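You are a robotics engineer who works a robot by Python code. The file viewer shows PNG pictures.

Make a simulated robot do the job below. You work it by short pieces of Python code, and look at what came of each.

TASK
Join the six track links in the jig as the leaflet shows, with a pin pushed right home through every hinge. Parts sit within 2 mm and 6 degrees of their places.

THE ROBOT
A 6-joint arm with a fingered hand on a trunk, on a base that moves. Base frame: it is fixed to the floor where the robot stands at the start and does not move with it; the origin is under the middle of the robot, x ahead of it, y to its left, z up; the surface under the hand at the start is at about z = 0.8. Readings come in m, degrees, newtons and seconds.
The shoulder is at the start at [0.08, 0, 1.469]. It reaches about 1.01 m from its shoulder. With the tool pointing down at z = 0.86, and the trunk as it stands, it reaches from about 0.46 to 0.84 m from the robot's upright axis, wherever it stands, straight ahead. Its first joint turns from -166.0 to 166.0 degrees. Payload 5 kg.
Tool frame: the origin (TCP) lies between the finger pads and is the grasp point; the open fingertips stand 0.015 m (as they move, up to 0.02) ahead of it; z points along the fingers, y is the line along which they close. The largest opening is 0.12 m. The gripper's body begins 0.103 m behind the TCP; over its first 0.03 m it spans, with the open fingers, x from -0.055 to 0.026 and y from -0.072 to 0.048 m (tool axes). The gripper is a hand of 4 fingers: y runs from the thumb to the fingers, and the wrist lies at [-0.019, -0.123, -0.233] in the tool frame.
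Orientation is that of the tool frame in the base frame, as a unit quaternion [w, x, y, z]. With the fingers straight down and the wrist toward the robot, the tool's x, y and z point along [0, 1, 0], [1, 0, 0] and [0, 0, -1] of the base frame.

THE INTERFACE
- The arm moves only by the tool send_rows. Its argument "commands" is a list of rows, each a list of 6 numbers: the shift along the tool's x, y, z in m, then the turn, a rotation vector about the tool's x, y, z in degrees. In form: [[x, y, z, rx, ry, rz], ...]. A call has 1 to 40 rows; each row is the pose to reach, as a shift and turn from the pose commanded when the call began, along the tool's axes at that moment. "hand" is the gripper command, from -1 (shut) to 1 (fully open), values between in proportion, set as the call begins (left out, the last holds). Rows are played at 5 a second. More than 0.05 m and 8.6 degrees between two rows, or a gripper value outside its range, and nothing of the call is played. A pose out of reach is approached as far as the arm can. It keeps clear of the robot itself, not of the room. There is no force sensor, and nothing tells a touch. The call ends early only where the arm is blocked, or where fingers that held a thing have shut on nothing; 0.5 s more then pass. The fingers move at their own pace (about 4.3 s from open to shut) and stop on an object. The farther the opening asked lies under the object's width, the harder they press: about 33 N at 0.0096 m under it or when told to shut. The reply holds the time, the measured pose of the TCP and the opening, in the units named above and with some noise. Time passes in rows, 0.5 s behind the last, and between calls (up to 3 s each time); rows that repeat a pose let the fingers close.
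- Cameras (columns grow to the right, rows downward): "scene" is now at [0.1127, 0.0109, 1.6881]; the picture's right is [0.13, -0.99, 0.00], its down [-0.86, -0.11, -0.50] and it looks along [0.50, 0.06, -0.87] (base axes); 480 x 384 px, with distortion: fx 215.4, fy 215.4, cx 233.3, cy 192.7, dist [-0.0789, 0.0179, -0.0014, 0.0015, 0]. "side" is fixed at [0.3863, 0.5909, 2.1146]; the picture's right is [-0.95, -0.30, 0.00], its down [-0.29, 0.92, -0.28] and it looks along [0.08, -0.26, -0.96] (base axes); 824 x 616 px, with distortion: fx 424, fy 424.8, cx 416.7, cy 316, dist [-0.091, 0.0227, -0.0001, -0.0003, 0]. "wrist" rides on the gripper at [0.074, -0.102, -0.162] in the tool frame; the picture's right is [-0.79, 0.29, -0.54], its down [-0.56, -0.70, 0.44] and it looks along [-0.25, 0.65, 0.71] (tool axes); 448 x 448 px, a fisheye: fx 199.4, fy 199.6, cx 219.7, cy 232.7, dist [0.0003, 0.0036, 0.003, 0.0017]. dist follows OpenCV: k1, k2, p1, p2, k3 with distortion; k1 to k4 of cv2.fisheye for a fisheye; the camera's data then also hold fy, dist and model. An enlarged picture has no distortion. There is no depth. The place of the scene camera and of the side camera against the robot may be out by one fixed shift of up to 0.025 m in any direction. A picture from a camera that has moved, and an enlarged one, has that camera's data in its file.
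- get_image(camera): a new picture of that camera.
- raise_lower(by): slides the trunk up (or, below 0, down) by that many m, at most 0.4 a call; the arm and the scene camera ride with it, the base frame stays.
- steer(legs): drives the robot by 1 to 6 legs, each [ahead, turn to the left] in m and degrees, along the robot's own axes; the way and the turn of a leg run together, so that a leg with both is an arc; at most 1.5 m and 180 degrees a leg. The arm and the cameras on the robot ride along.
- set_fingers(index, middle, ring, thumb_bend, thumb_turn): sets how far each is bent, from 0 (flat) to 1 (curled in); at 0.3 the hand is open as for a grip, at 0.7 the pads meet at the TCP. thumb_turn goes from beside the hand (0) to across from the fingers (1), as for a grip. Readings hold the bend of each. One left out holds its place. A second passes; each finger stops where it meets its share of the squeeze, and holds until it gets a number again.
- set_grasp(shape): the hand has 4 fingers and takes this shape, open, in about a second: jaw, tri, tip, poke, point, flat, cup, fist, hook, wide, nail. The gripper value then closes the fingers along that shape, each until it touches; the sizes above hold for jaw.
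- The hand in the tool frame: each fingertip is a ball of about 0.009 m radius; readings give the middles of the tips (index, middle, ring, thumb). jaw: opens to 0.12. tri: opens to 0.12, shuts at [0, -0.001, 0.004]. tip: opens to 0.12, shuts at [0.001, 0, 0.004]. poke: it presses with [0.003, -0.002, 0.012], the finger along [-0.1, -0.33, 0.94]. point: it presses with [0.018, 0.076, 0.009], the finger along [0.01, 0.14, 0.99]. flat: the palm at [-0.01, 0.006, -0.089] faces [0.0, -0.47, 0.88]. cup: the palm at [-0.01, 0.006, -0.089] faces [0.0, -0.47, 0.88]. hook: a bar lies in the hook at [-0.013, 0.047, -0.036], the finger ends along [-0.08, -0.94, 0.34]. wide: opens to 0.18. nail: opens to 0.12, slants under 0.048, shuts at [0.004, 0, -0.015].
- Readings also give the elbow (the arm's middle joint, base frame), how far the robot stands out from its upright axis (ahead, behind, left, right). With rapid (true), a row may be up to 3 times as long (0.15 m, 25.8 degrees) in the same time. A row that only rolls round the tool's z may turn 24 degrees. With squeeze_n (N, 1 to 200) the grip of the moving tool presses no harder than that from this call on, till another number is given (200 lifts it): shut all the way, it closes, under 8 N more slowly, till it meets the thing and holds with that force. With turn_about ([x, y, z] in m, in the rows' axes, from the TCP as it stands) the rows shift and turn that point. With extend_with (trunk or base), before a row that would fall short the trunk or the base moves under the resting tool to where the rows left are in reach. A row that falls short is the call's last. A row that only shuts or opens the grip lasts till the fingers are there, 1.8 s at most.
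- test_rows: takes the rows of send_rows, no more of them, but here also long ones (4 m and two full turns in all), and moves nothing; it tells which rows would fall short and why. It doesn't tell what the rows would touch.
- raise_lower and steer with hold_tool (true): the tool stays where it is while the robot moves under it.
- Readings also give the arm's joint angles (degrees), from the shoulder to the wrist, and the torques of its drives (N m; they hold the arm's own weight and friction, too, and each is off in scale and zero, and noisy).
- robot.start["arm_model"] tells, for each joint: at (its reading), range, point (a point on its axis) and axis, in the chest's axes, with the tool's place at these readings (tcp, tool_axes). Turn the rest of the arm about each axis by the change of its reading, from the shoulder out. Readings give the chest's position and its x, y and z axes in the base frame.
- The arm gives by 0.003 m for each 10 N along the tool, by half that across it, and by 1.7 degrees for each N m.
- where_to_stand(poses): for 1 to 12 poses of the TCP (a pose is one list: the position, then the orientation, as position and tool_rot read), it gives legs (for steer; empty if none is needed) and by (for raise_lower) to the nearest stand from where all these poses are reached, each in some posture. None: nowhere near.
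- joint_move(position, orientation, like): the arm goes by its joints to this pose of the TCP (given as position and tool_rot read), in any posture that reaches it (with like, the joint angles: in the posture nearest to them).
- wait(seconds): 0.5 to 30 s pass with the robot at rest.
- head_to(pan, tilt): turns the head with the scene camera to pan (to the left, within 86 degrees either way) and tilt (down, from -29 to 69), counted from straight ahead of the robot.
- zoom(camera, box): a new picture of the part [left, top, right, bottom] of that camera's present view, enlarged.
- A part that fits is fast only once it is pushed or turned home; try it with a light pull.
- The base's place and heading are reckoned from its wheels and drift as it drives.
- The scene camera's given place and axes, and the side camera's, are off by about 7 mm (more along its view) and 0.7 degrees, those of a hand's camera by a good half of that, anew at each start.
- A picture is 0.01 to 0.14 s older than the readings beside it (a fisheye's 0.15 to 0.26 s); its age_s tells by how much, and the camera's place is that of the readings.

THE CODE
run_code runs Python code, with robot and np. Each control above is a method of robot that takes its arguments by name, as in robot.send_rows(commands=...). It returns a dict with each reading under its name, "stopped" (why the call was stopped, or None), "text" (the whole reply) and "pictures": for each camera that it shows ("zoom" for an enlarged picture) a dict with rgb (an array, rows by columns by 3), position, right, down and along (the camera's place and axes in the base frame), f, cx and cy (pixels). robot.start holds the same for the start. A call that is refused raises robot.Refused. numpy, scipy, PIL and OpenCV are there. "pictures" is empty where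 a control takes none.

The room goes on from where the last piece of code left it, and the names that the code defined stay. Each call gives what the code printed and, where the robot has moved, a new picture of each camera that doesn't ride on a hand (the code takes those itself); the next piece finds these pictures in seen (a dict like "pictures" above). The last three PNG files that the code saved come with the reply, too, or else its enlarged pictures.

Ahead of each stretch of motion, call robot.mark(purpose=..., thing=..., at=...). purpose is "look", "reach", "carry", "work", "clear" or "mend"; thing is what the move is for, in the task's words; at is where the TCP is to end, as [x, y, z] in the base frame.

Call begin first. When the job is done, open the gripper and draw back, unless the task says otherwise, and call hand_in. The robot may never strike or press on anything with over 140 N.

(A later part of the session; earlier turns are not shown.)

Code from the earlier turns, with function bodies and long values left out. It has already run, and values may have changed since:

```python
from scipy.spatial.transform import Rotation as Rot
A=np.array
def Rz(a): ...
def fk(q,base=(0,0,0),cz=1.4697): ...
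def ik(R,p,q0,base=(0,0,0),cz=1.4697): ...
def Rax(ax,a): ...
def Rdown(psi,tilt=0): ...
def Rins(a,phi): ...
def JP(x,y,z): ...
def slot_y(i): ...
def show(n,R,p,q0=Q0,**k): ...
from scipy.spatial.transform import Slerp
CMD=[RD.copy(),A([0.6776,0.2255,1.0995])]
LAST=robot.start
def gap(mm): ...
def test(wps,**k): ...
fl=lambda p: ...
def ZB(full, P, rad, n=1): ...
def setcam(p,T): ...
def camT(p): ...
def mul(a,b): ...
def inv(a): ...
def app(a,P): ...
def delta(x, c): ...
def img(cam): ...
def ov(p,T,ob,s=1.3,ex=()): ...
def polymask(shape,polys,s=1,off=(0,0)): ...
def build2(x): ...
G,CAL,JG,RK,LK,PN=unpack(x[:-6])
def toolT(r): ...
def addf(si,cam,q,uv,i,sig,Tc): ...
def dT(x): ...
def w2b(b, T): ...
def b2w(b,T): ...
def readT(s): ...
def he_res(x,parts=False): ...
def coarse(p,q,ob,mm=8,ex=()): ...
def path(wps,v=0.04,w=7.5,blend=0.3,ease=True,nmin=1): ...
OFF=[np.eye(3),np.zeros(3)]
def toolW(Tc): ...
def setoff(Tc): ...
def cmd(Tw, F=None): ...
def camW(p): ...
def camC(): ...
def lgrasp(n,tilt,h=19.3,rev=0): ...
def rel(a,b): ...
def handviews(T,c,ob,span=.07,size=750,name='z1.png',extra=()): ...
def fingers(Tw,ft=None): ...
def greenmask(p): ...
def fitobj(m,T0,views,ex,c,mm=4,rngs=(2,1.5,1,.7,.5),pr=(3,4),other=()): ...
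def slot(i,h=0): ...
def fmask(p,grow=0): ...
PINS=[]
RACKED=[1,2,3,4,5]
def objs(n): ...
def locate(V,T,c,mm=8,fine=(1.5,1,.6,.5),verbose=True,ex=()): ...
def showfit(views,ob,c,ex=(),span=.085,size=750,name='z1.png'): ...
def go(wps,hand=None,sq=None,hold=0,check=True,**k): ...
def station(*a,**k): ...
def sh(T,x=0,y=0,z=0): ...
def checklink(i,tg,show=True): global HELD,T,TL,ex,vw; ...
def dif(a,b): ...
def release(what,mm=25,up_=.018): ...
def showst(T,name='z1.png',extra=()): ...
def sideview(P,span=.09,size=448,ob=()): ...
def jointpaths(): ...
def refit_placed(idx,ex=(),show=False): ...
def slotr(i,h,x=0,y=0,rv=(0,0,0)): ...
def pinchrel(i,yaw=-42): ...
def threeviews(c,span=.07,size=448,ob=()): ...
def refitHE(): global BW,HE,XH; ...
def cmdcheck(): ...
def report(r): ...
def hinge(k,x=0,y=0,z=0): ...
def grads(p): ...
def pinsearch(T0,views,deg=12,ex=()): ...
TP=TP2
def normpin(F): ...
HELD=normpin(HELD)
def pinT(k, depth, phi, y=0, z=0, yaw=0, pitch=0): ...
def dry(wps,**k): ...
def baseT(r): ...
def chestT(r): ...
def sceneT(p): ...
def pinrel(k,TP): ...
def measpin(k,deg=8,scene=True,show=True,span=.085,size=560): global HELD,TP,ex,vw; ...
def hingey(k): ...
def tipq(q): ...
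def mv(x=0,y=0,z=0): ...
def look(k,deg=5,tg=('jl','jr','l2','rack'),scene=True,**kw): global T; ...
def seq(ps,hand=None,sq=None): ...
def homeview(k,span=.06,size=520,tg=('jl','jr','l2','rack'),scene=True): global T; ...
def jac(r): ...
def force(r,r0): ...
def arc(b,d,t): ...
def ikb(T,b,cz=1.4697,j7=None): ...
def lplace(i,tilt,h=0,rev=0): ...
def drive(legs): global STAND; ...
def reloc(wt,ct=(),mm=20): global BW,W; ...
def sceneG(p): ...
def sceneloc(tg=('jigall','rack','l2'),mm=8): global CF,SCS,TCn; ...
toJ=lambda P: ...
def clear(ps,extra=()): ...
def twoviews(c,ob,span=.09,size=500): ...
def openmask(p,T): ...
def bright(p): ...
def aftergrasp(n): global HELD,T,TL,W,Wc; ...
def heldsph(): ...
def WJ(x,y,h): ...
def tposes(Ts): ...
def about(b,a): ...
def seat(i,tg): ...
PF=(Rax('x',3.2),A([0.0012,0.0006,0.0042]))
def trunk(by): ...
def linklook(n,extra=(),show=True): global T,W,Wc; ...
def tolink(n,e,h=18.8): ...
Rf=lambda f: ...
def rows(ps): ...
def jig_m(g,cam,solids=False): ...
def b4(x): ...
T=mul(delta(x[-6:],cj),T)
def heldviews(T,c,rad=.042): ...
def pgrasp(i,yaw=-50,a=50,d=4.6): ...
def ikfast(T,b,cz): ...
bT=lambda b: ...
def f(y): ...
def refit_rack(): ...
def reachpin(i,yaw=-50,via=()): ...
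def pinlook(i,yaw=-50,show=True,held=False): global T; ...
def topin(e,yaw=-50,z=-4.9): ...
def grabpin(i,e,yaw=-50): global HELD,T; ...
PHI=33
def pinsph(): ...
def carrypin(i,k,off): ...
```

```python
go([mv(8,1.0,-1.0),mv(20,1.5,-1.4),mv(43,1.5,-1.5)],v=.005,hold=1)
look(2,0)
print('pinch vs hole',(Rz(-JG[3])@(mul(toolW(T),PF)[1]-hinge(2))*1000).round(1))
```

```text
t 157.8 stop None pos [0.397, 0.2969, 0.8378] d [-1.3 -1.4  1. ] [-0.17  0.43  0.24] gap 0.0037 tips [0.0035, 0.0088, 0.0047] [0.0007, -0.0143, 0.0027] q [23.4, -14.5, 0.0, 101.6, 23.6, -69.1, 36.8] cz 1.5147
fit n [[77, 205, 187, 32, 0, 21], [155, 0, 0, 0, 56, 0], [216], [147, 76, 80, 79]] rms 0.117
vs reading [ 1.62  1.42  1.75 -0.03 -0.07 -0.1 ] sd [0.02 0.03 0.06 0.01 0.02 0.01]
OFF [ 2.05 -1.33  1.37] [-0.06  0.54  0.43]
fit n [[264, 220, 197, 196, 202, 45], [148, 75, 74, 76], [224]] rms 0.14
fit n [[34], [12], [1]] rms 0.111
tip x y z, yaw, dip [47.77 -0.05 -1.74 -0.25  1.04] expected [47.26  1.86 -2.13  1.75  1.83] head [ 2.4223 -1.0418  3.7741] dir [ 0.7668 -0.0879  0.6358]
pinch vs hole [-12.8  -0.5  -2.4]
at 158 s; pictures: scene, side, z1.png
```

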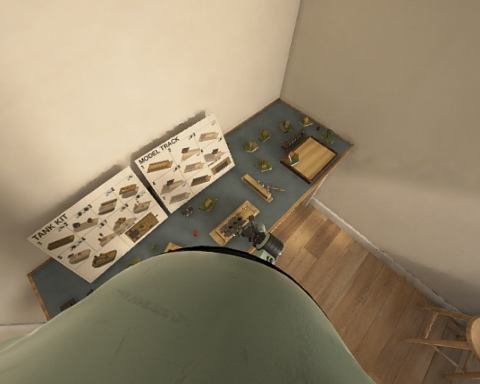

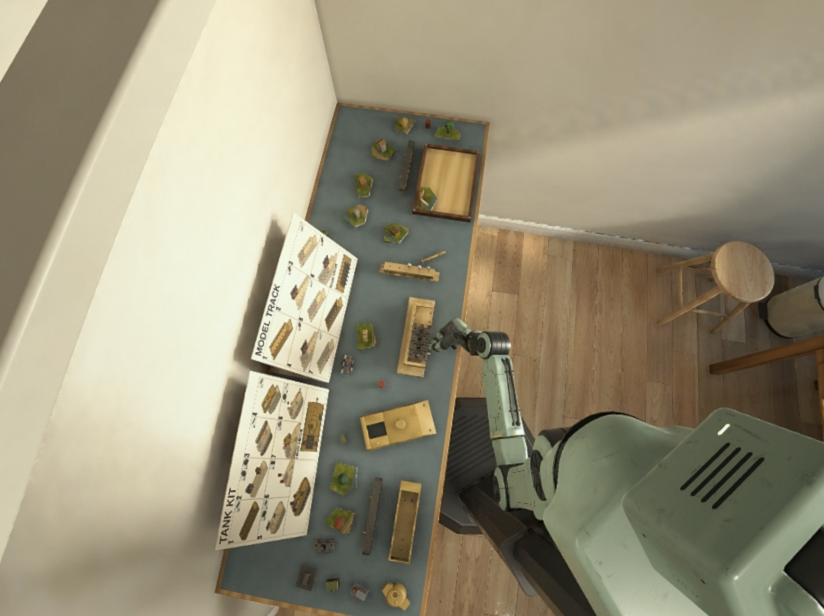

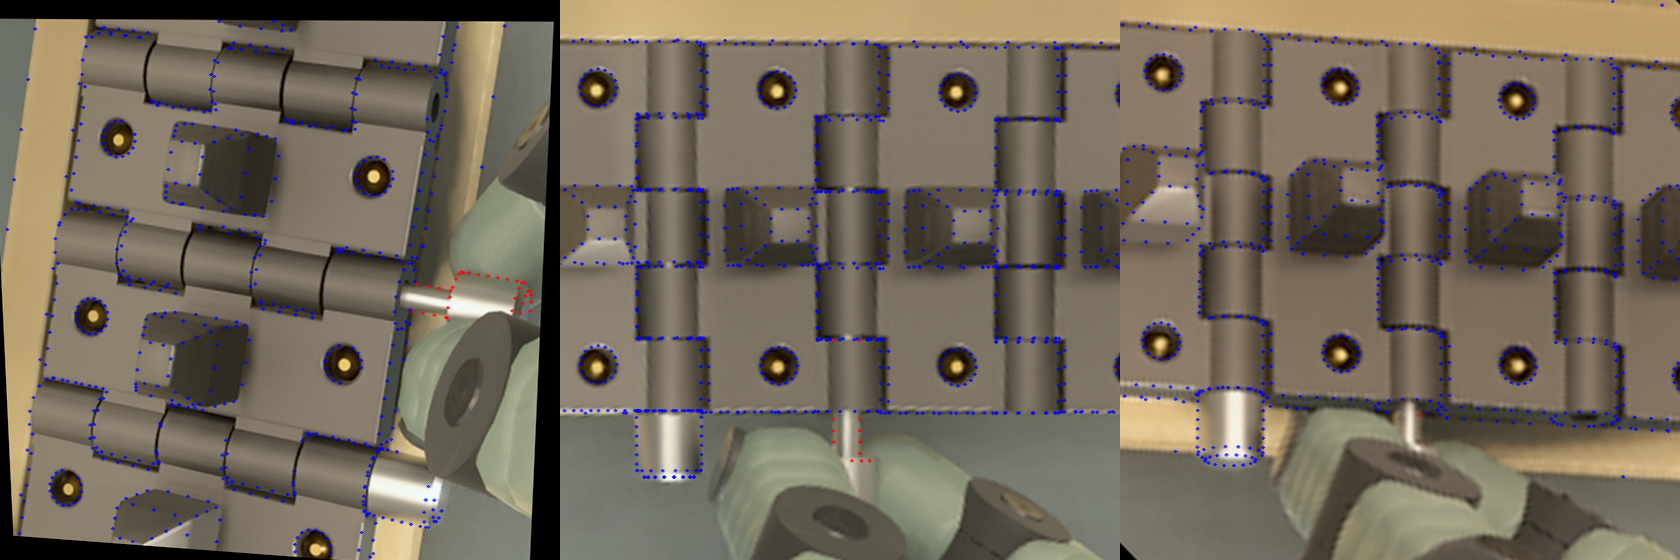

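```python
print(G['S'])
robot.mark(purpose='work',thing='push the second pin right home',at=fl(mv(-3.2,.4,1.2)[1]))
seq([mv(0),mv(-5,0,.5),mv(-12,.2,1),mv(-16,.4,1.2)],hand=gap(15))
seq([mv(0),mv(3),mv(6),mv(8.5),mv(11),mv(12.8),mv(12.8)],hand=-1,sq=12)
homeview(2)
```

```text
55.2
t 159.9 stop None pos [0.3832, 0.2966, 0.8395] d [0.7 0.7 1.5] [0.04 0.35 0.41] gap 0.0145 tips [0.0009, 0.0168, 0.0051] [0.0003, -0.0182, 0.0041] q [26.5, -15.2, 0.0, 102.3, 24.5, -70.3, 33.9] cz 1.5147
t 162.2 stop None pos [0.3935, 0.2952, 0.8388] d [-1.6 -2.9  0.8] [-0.13  0.57  0.17] gap 0.0 tips [0.0034, 0.0038, 0.0044] [-0.0008, -0.0091, 0.0039] q [24.2, -14.7, 0.0, 101.9, 23.6, -69.4, 36.3] cz 1.5147
fit n [[77, 205, 181, 29, 0, 39], [156, 0, 0, 0, 57, 0], [216], [147, 81, 79, 78]] rms 0.122
vs reading [ 2.3   1.04  1.92  0.04 -0.15  0.09] sd [0.02 0.03 0.06 0.01 0.02 0.01]
OFF [ 1.7  -1.94  0.61] [-0.07  0.6   0.38]
fit n [[263, 226, 189, 198, 202, 48], [148, 71, 74, 72], [222]] rms 0.144
pinch vs hole [-16.4  -0.6  -2. ]
at 162 s; pictures: scene, side, z1.png
```

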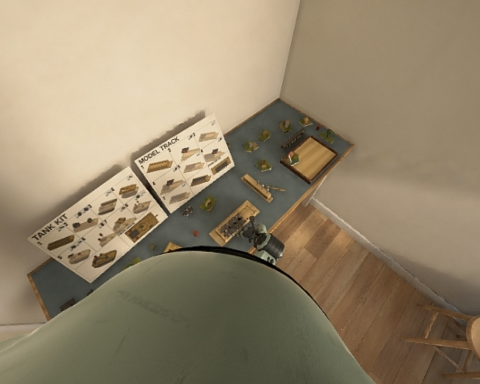

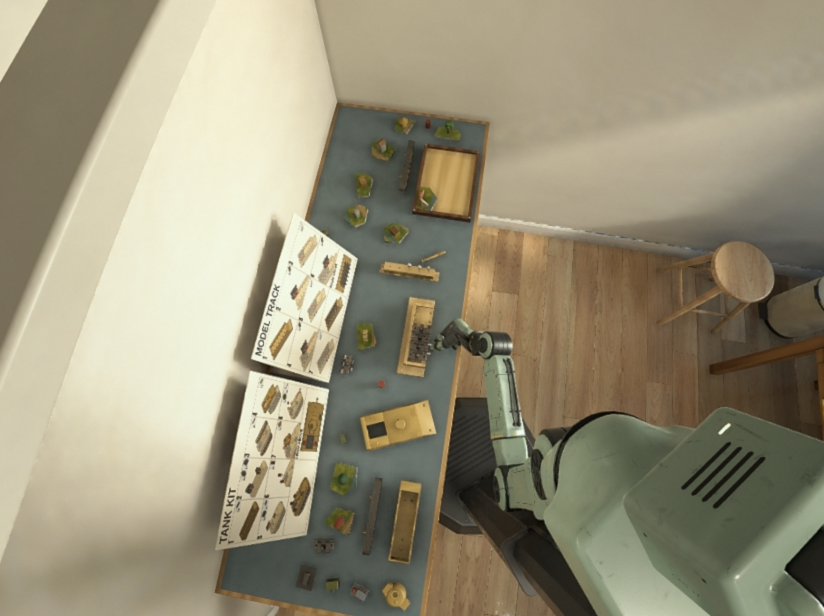

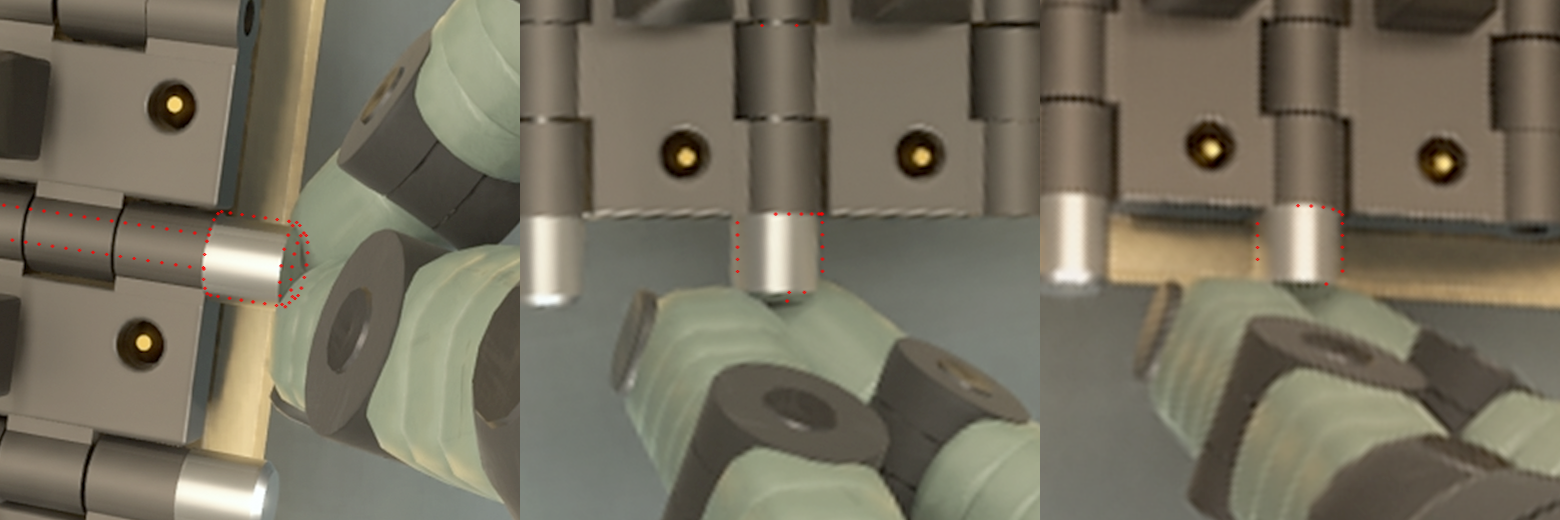

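```python
def mkoff(t,r): return [Rot.from_rotvec(np.radians(r)).as_matrix(),A(t)/1000.]
OINS=mkoff([3.0,-1.2,1.6],[-.05,.57,.43]); ORK=mkoff([3,.5,-1.4],[-.3,.25,.2])
PINS.append(pinT(2,G['S']+.3,0))
OFF[:]=[ORK[0].copy(),ORK[1].copy()]
g_=pgrasp(3,-50); sl=Slerp([0,1],Rot.from_matrix([CMD[0],g_[0]]))
print(np.degrees(Rot.from_matrix(CMD[0].T@g_[0]).magnitude()), CMD[1], g_[1])
top=g_[1]+[0,.008,.05]
via=[mv(-14),(sl(.12).as_matrix(),mv(-24,-15,45)[1]),(sl(.6).as_matrix(),mv(-24,-15,45)[1]*.4+top*.6+[0,0,.022])]
wp=via+[(g_[0],top),(g_[0],g_[1]+[0,0,.014])]; kw=dict(v=[.012]+[.045]*3+[.018],w=8.2,blend=.45)
dry(wp,**kw); clear(path(wp,**kw)[3:]); clear(path(wp,**kw)[6:])
```

```text
109.66571180346583 [0.3951 0.2981 0.838 ] [0.5525 0.0843 0.8697]
n 19 min [-12. -15.  62. -62. -79.  15.] max [ 27.  17. 112.  25. -53.  35.] end [-11.  17.  62. -62. -53.  22.] err 0.0
{'pin1': (33, 2), 'pin2': (9, 2), 'pin3': (2, 0)}
{'pin1': (33, 2), 'pin2': (9, 2), 'pin3': (2, 0)}
at 162 s; pictures: none, as the robot has not moved
```

```python
b0=mv(-14); b1=mv(-24,-15,45)[1]
seq([mv(1.4)])
robot.mark(purpose='reach',thing='third pin in the rack',at=fl(g_[1]))
reachpin(3,-50,via=[b0,(sl(.12).as_matrix(),b1),(sl(.6).as_matrix(),b1*.4+top*.6+[0,0,.022])]) if False else go(wp,hand=gap(19),hold=2,**kw)
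e=pinlook(3)
```

```text
t 162.9 stop None pos [0.3949, 0.2965, 0.8392] d [-1.6 -1.9  1.2] [-0.13  0.57  0.17] gap 0.0 tips [0.0033, 0.0057, 0.0044] [-0.0007, -0.0083, 0.0039] q [23.9, -14.7, 0.0, 101.9, 23.5, -69.3, 36.5] cz 1.5148
t 167.4 stop None pos [0.5544, 0.0827, 0.8843] d [ 1.9 -1.6  0.6] [-0.04  0.44  0.09] gap 0.0157 tips [0.001, 0.018, 0.0048] [-0.0005, -0.0207, 0.0046] q [-11.9, 18.3, 0.0, 61.4, -62.3, -53.5, 21.7] cz 1.5153
fit n [[82, 0, 0, 3], [76, 80, 44, 79], [39, 0, 0, 0, 0, 0, 0]] rms 0.105
vs reading [ 1.54  2.21 -0.7  -0.25 -0.15 -0.06] sd [0.05 0.1  0.05 0.07 0.05 0.08]
OFF [ 3.6   1.05 -1.25] [-0.21  0.56  0.2 ]
pinch vs head top [0.03 0.79 9.44]
at 167 s; pictures: scene, side, z1.png
```

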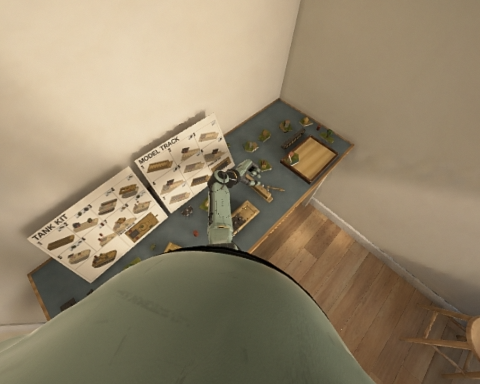

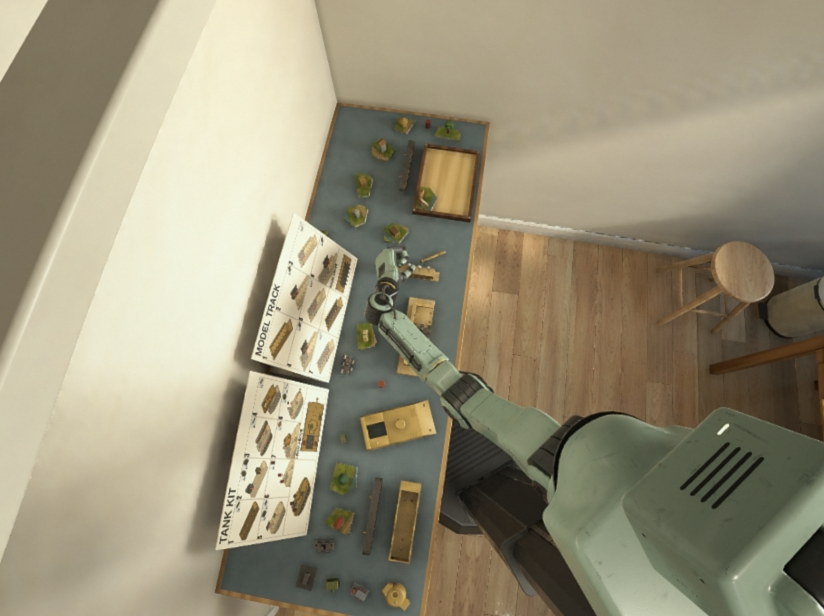

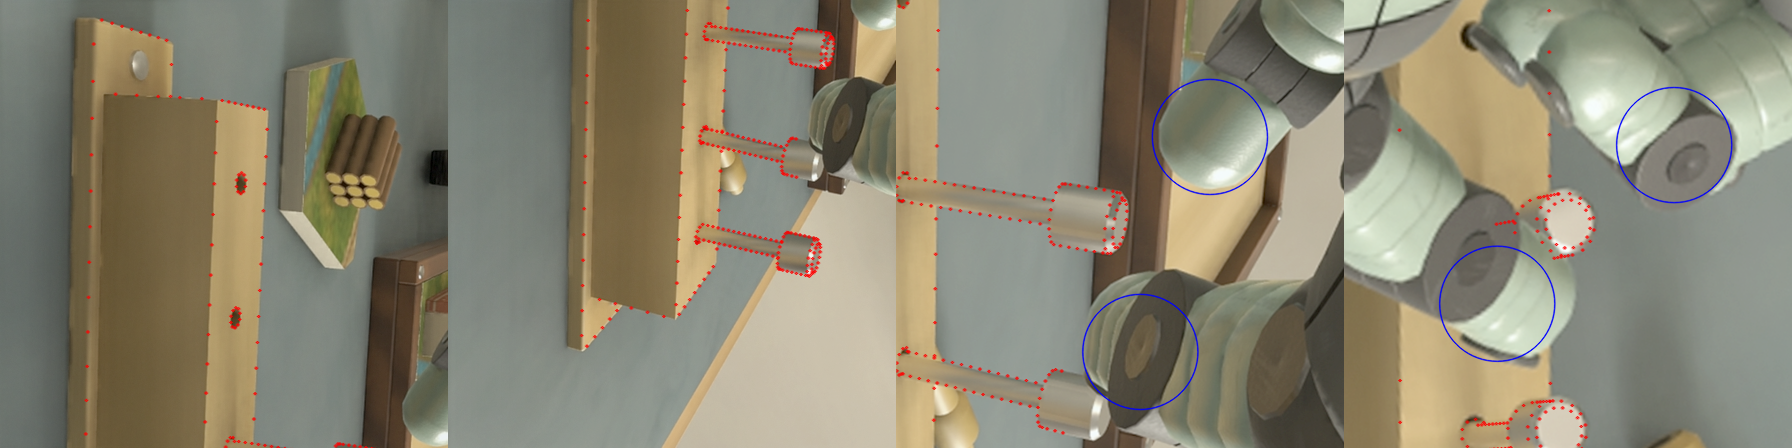

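```python
grabpin(3,e)
```

```text
t 168.9 stop None pos [0.5537, 0.0844, 0.872] d [1.4 0.4 2. ] [-0.04  0.44  0.09] gap 0.0157 tips [0.001, 0.018, 0.0048] [-0.0005, -0.0207, 0.0046] q [-11.9, 19.0, 0.0, 58.0, -64.0, -52.3, 24.6] cz 1.5153
fit n [[85, 0, 0, 25], [73, 80, 20, 57], [38, 0, 0, 0, 0, 0, 0]] rms 0.108
vs reading [ 1.41  1.15 -0.09 -0.25 -0.15  0.01] sd [0.06 0.11 0.05 0.07 0.04 0.08]
OFF [ 3.3   1.16 -0.69] [-0.21  0.51  0.27]
pinch vs head top [-0.26  0.29 -3.66]
t 170.4 stop None pos [0.5548, 0.0829, 0.8687] d [ 2.3 -1.  -0.1] [-0.04  0.44  0.09] gap 0.004 tips [0.0018, 0.0105, 0.0055] [-0.0004, -0.0126, 0.0031] q [-11.8, 19.3, 0.0, 57.3, -64.3, -52.1, 25.1] cz 1.5153
fit n [[82, 0, 0], [77, 77, 23], [38, 0, 0, 0, 0, 0, 0]] rms 0.09
vs reading [ 1.04  2.44 -0.82 -0.2  -0.1  -0.06] sd [0.06 0.1  0.05 0.08 0.05 0.08]
OFF [ 3.82  0.35 -0.78] [-0.13  0.51  0.1 ]
pinch vs head top [ 0.9   0.11 -4.98]
head [ 1.0783 -1.162   4.5823] dir [ 0.764  -0.0753  0.6408]
at 170 s; pictures: scene, side, z1.png
```

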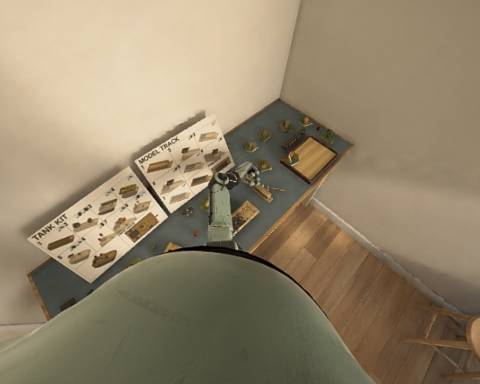

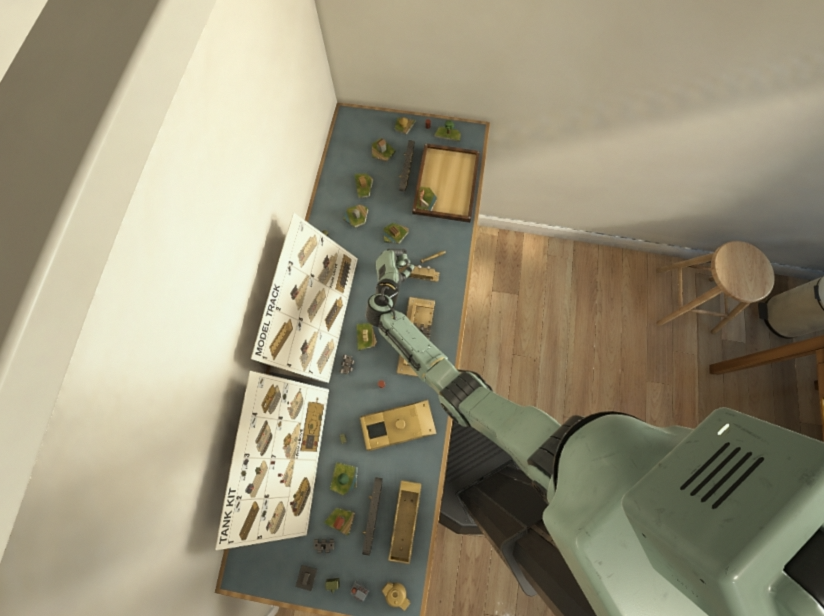

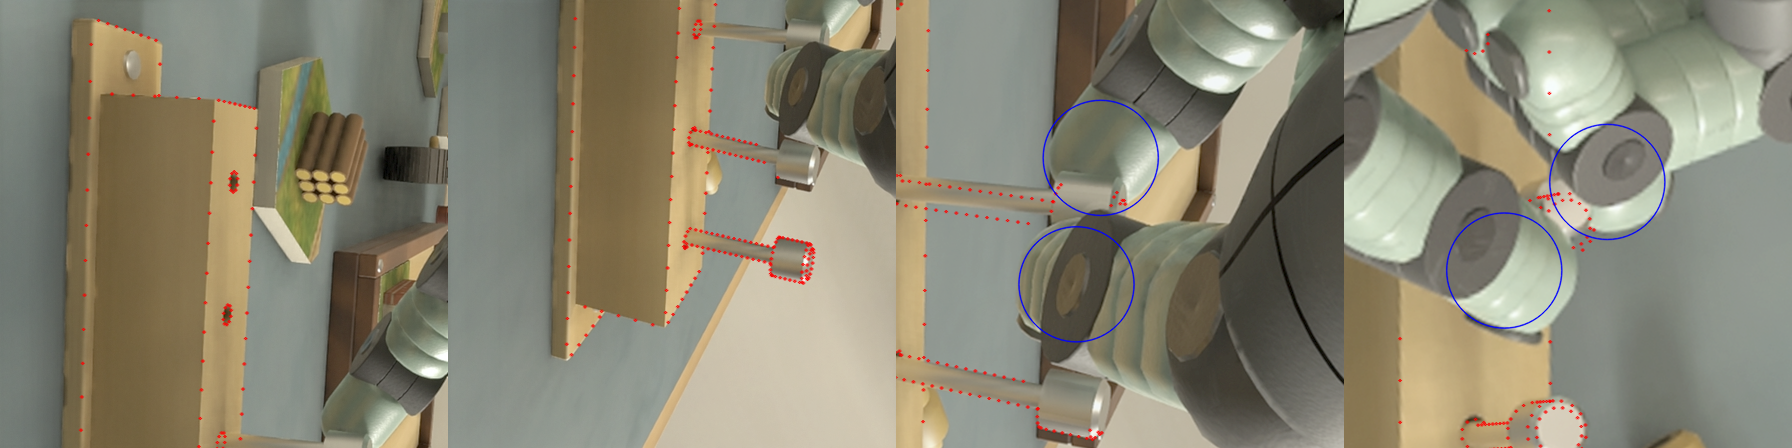

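```python
def setheld(head,d):
    global HELD
    d=A(d,float); d/=np.linalg.norm(d); d0=-HELD[0][:,2]; ax=np.cross(d0,d); R=Rot.from_rotvec(ax/np.linalg.norm(ax)*np.arcsin(np.linalg.norm(ax))).as_matrix()@HELD[0]
    HELD=normpin((R,A(head)/1000-R@A([0,0,-.0055])))
setheld([1.5,-.3,4.2],[.758,-.112,.642]); print(app(HELD,[0,0,-.0055])*1000,-HELD[0][:,2])
def carrypin(i,k,off,dep=-16,z=1.5):
    RACKED.remove(i) if i in RACKED else None
    o=[OFF[0].copy(),OFF[1].copy()]; OFF[:]=off
    e_=cmd(pinT(k,dep,PHI,z=z),HELD); h_=cmd(pinT(k,-18,PHI,y=-25,z=48),HELD); sl=Slerp([0,1],Rot.from_matrix([CMD[0],e_[0]])); OFF[:]=o
    u_=CMD[1]+[0,0,.062]
    wp=[(CMD[0],CMD[1]+[0,0,.036]),(CMD[0],u_),(sl(.4).as_matrix(),u_*.6+h_[1]*.4+[0,.012,.008]),(sl(.93).as_matrix(),h_[1]),e_]; kw=dict(v=[.014,.02,.04,.04,.025],w=8.2,blend=.45)
    assert dry(wp,**kw)<1; clear(path(wp,**kw)[5:],pinsph()); return wp,kw,e_
wp,kw,e_=carrypin(3,3,OINS)
```

```text
[ 1.5 -0.3  4.2] [ 0.7583 -0.112   0.6422]
n 21 min [-11. -12.  60. -63. -80.  13.] max [ 39.  18. 109.  28. -52.  27.] end [ 39. -12. 100.  28. -75.  24.] err 0.0
{'table': (17, 1), 'pin2': (24, 21), 'horn4': (31, 22), 'jig': (17, 22), 'rack': (33, 22)}
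at 170 s; pictures: none, as the robot has not moved
```

```python
robot.mark(purpose='carry',thing='third pin to hinge 3',at=fl(e_[1]))
go(wp,hold=2,**kw)
look(3,10,tg=('jl','jm','jr','l2','rack'))
```

```text
t 175.1 stop None pos [0.3405, 0.2588, 0.8407] d [ 1.  -0.7  0.9] [-0.28  0.28  0.27] gap 0.0038 tips [0.0018, 0.0105, 0.0055] [0.0, -0.0136, 0.0043] q [37.5, -12.2, 0.0, 99.7, 27.5, -74.9, 24.8] cz 1.5153
fit n [[82, 178, 192, 52, 0, 50, 47], [47, 70, 190, 191, 188, 51, 46], [158, 0, 0, 0, 69, 0, 0], [205], [145, 81, 77]] rms 0.126
vs reading [ 1.26  1.04  2.14  0.08 -0.01  0.05] sd [0.03 0.02 0.05 0.01 0.02 0.01]
OFF [ 4.08 -1.14 -0.24] [-0.12  0.38  0.46]
fit n [[264, 225, 191, 194, 203, 47, 41], [153, 74, 73], [221]] rms 0.142
fit n [[80], [58], [41]] rms 0.136
tip x y z, yaw, dip [-15.82  -2.02  -0.99  -0.95   0.84] expected [-14.94  -0.09  -0.14   0.03  -0.18] head [1.3389 0.4365 3.1741] dir [ 0.7565 -0.0881  0.6481]
at 175 s; pictures: scene, side, z1.png
```

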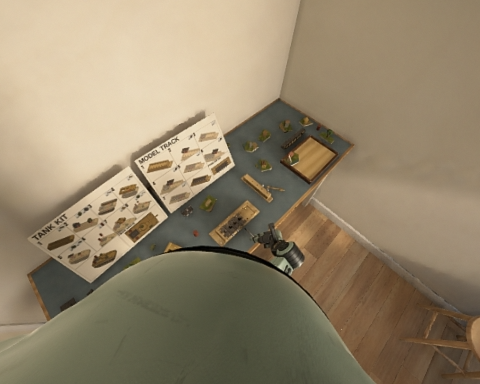

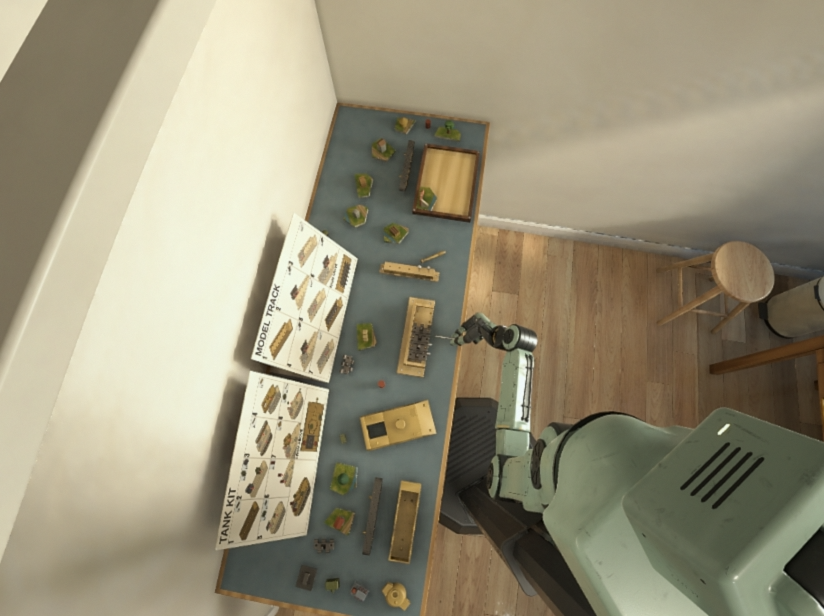

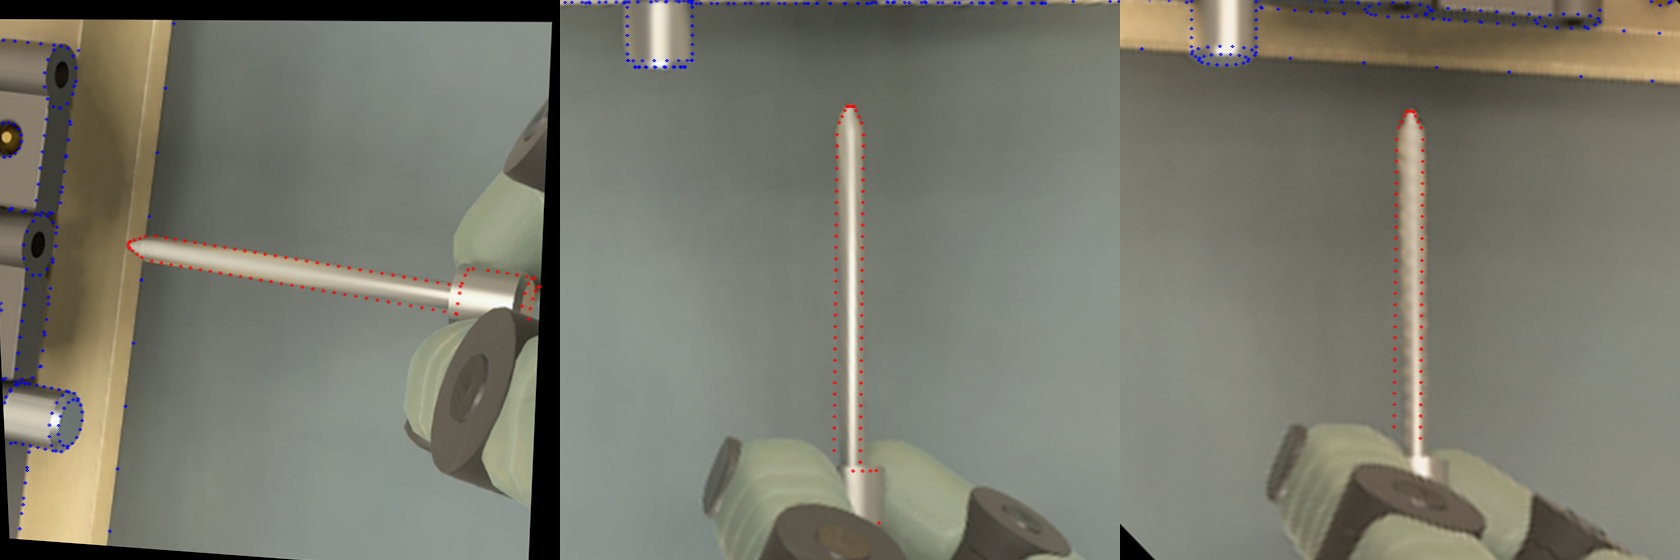

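```python
setheld([2.3,.3,4.2],[.756,-.11,.645]); measpin(3,3,show=False); measpin(3,0); print(hingey(3))
```

```text
fit n [[85], [64], [44]] rms 0.137
tip x y z, yaw, dip [-15.86  -1.9   -0.53  -0.63   0.71] expected [-14.4   -0.91  -0.31   0.05   0.06] head [1.5607 0.4475 2.8464] dir [ 0.7553 -0.094   0.6486]
fit n [[90], [60], [46]] rms 0.132
tip x y z, yaw, dip [-15.91  -1.88  -0.23  -0.52   0.42] expected [-15.86  -1.9   -0.53  -0.63   0.71] head [1.5519 0.5351 2.7825] dir [ 0.7571 -0.0984  0.6458]
-0.02050129594630142
at 175 s; pictures: z1.png
```

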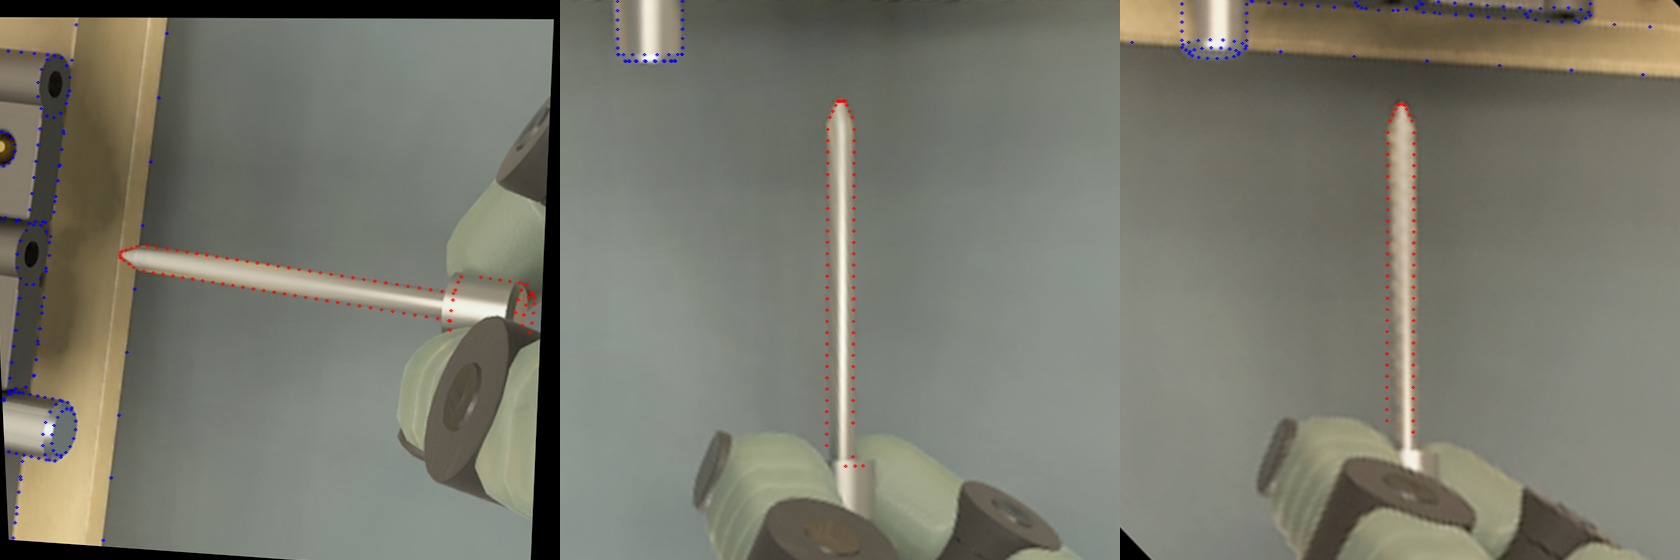

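```python
setheld([2.0,-.8,3.7],[.75,-.10,.654])
go([mv(13.5,1.9,.7)],v=.003,hold=2)
look(3,3,tg=('jl','jm','jr','l2','rack'))
```

```text
t 177.0 stop None pos [0.3523, 0.2654, 0.8421] d [-0.1  1.7  1.6] [-0.3   0.42  0.31] gap 0.0038 tips [0.0018, 0.0105, 0.0055] [0.0, -0.0136, 0.0043] q [34.8, -12.6, 0.0, 100.4, 26.9, -73.9, 27.4] cz 1.5153
fit n [[83, 183, 187, 40, 0, 50, 42], [44, 52, 186, 186, 187, 32, 45], [159, 0, 0, 0, 65, 0, 0], [207], [144, 81, 79]] rms 0.124
vs reading [ 1.88  1.45  2.91  0.05 -0.12 -0.1 ] sd [0.03 0.02 0.05 0.01 0.02 0.01]
OFF [ 3.2  -0.28  0.84] [-0.19  0.52  0.47]
fit n [[263, 223, 193, 194, 202, 47, 42], [153, 75, 72], [222]] rms 0.142
fit n [[91], [68], [47]] rms 0.141
tip x y z, yaw, dip [-2.65  0.93 -0.65 -0.45  3.87] expected [-2.15  2.69  1.2  -0.1   1.04] head [ 2.8507 -0.1866  2.2189] dir [ 0.7263 -0.068   0.684 ]
at 177 s; pictures: scene, side, z1.png
```

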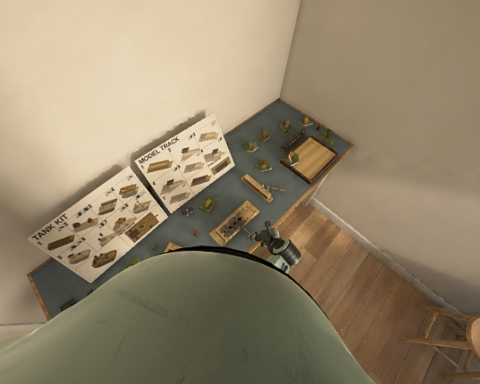

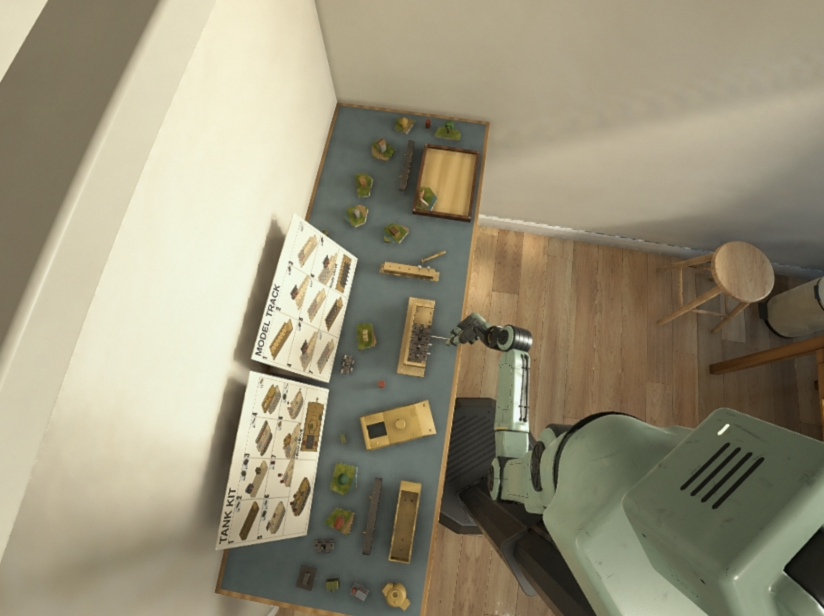

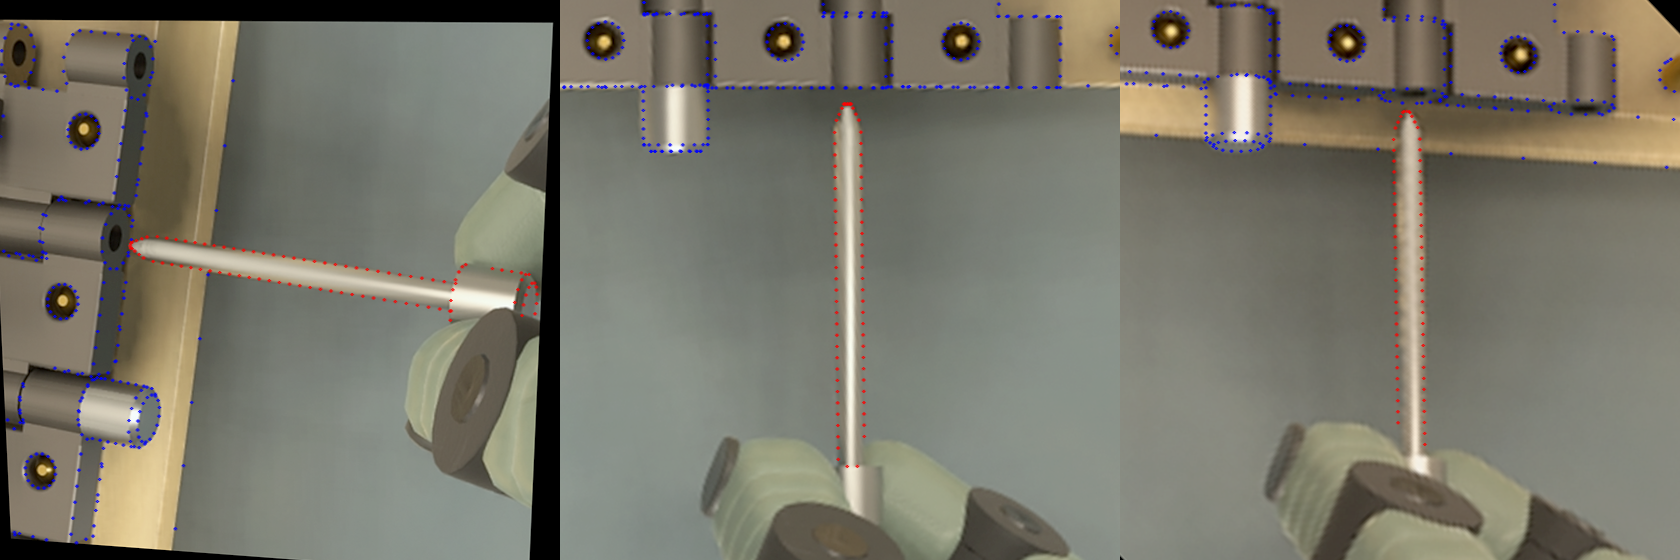

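```python
robot.mark(purpose='work',thing='third pin into hinge 3',at=fl(mv(51.5,-1,-3)[1]))
go([mv(1.3,-.9,.5),mv(8,-.9,.1)],v=[.0012,.0025],hold=1)
look(3,2,tg=('jl','jm','jr','l2','rack'))
```

```text
t 178.7 stop None pos [0.3603, 0.263, 0.8417] d [-0.2 -1.2  1.1] [-0.3   0.42  0.31] gap 0.0038 tips [0.0018, 0.0105, 0.0055] [0.0, -0.0136, 0.0043] q [33.3, -12.3, 0.0, 100.1, 26.5, -73.3, 28.9] cz 1.5153
fit n [[82, 183, 191, 49, 0, 48, 48], [45, 46, 184, 186, 172, 31, 48], [156, 0, 0, 0, 57, 0, 0], [206], [146, 81, 80]] rms 0.124
vs reading [ 1.98  1.    1.08  0.08 -0.15  0.03] sd [0.03 0.02 0.05 0.01 0.02 0.01]
OFF [ 3.57 -1.36  1.01] [-0.18  0.54  0.47]
fit n [[264, 226, 190, 194, 206, 48, 41], [153, 73, 73], [220]] rms 0.141
fit n [[81], [54], [43]] rms 0.123
tip x y z, yaw, dip [ 5.59 -0.05 -0.54  0.68  4.02] expected [ 5.47 -1.08 -0.39 -0.45  3.89] head [ 3.0116 -0.078   2.2578] dir [ 0.7167 -0.0831  0.6924]
at 179 s; pictures: scene, side, z1.png
```

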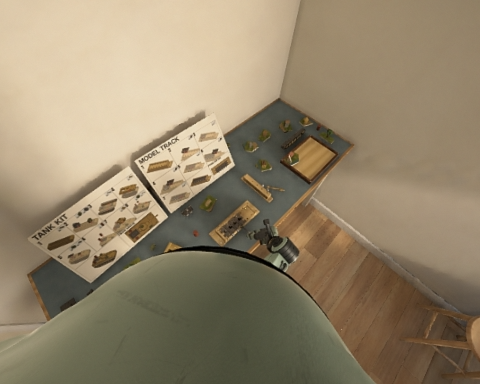

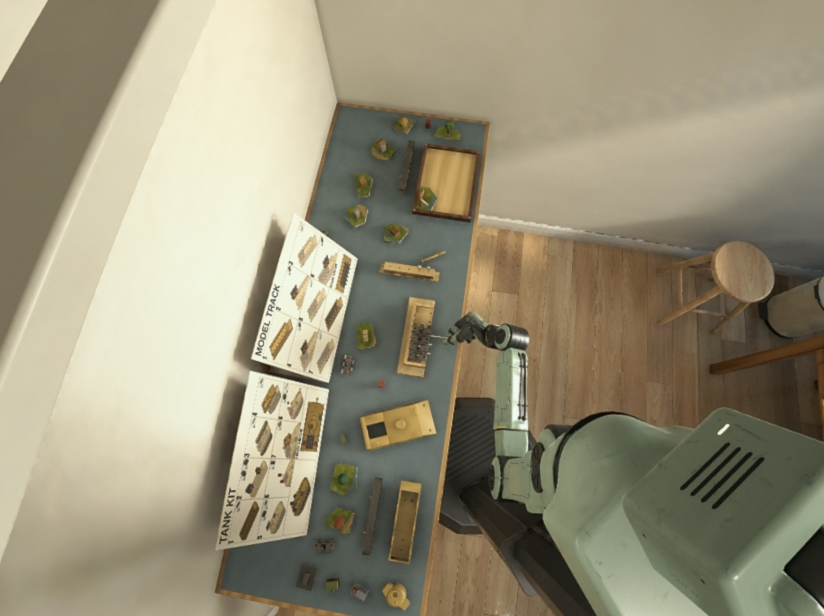

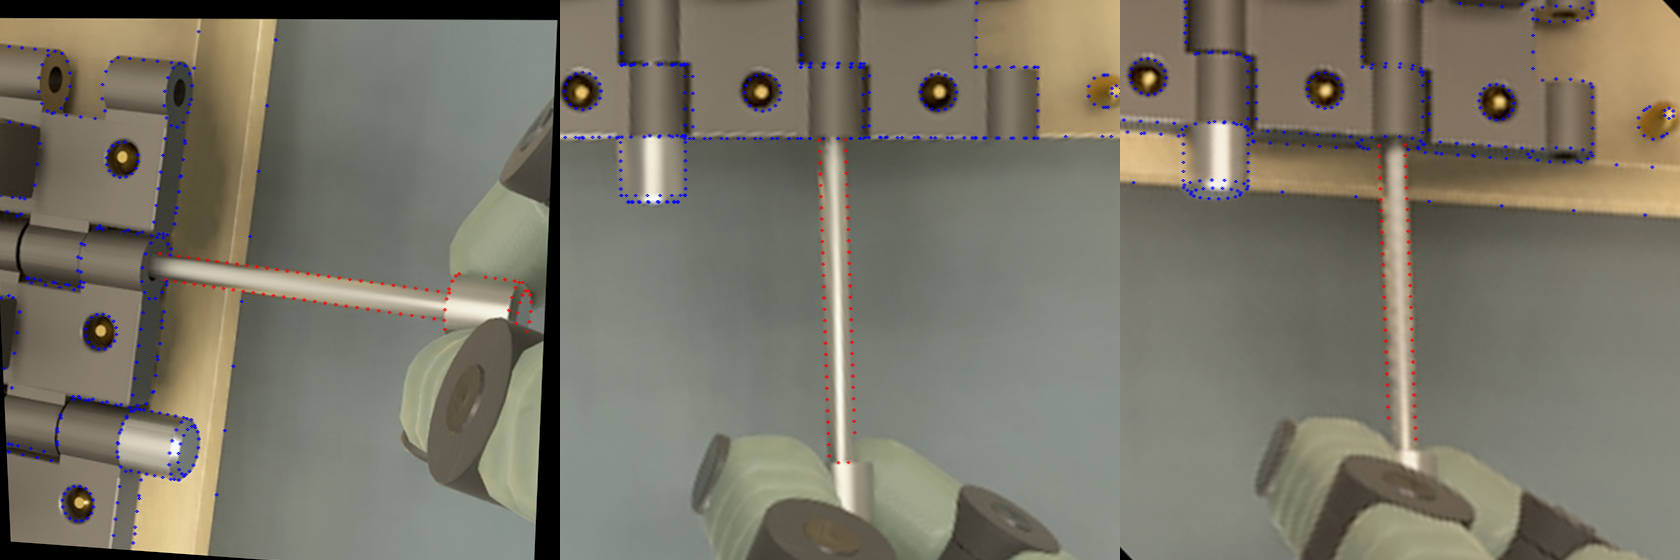

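```python
def pinch(k): return (Rz(-JG[3])@(mul(toolW(T),PF)[1]-hinge(k))*1000).round(1)
def headrel(k): return (Rz(-JG[3])@(app(TP,[0,0,-.0055])-hinge(k))*1000).round(1)
p_=pinch(3); h_=headrel(3); print(p_,h_)
dz=float(np.clip(((-2.5-p_[2])+(-.2-h_[2]))/2,-4,-2)); print(dz)
go([mv(4,.5,dz*.75),mv(12,.8,dz),mv(43,.8,dz)],v=[.003,.005,.005],hold=1)
look(3,0,tg=('jl','jm','jr','l2','rack')); print(pinch(3),headrel(3))
```

```text
[-54.2   0.1   1.1] [-54.   -0.8   3.7]
-3.75
t 181.5 stop None pos [0.4038, 0.2718, 0.8381] d [ 1.1 -0.7  1.2] [-0.33  0.39  0.41] gap 0.0048 tips [0.0018, 0.0105, 0.0055] [0.0008, -0.0121, 0.003] q [24.8, -11.4, 0.0, 98.6, 24.4, -69.1, 36.6] cz 1.5153
fit n [[79, 182, 182, 38, 0, 48, 15], [31, 28, 172, 180, 161, 22, 17], [156, 0, 0, 0, 42, 0, 0], [200], [147, 78, 82]] rms 0.127
vs reading [ 1.64  0.76  1.76  0.05 -0.09  0.01] sd [0.02 0.03 0.06 0.01 0.02 0.01]
OFF [ 3.62 -1.2   0.66] [-0.19  0.5   0.47]
fit n [[259, 221, 190, 187, 195, 47, 44], [153, 74, 73], [221]] rms 0.145
fit n [[35], [9], [0]] rms 0.087
tip x y z, yaw, dip [48.31  0.23 -2.01  0.38  1.48] expected [48.37  0.87 -4.56  0.68  3.99] head [2.9819 0.2539 2.0576] dir [ 0.7423 -0.1026  0.6621]
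[-11.4   1.1  -3. ] [-11.4  -0.2  -0.5]
at 182 s; pictures: scene, side, z1.png
```

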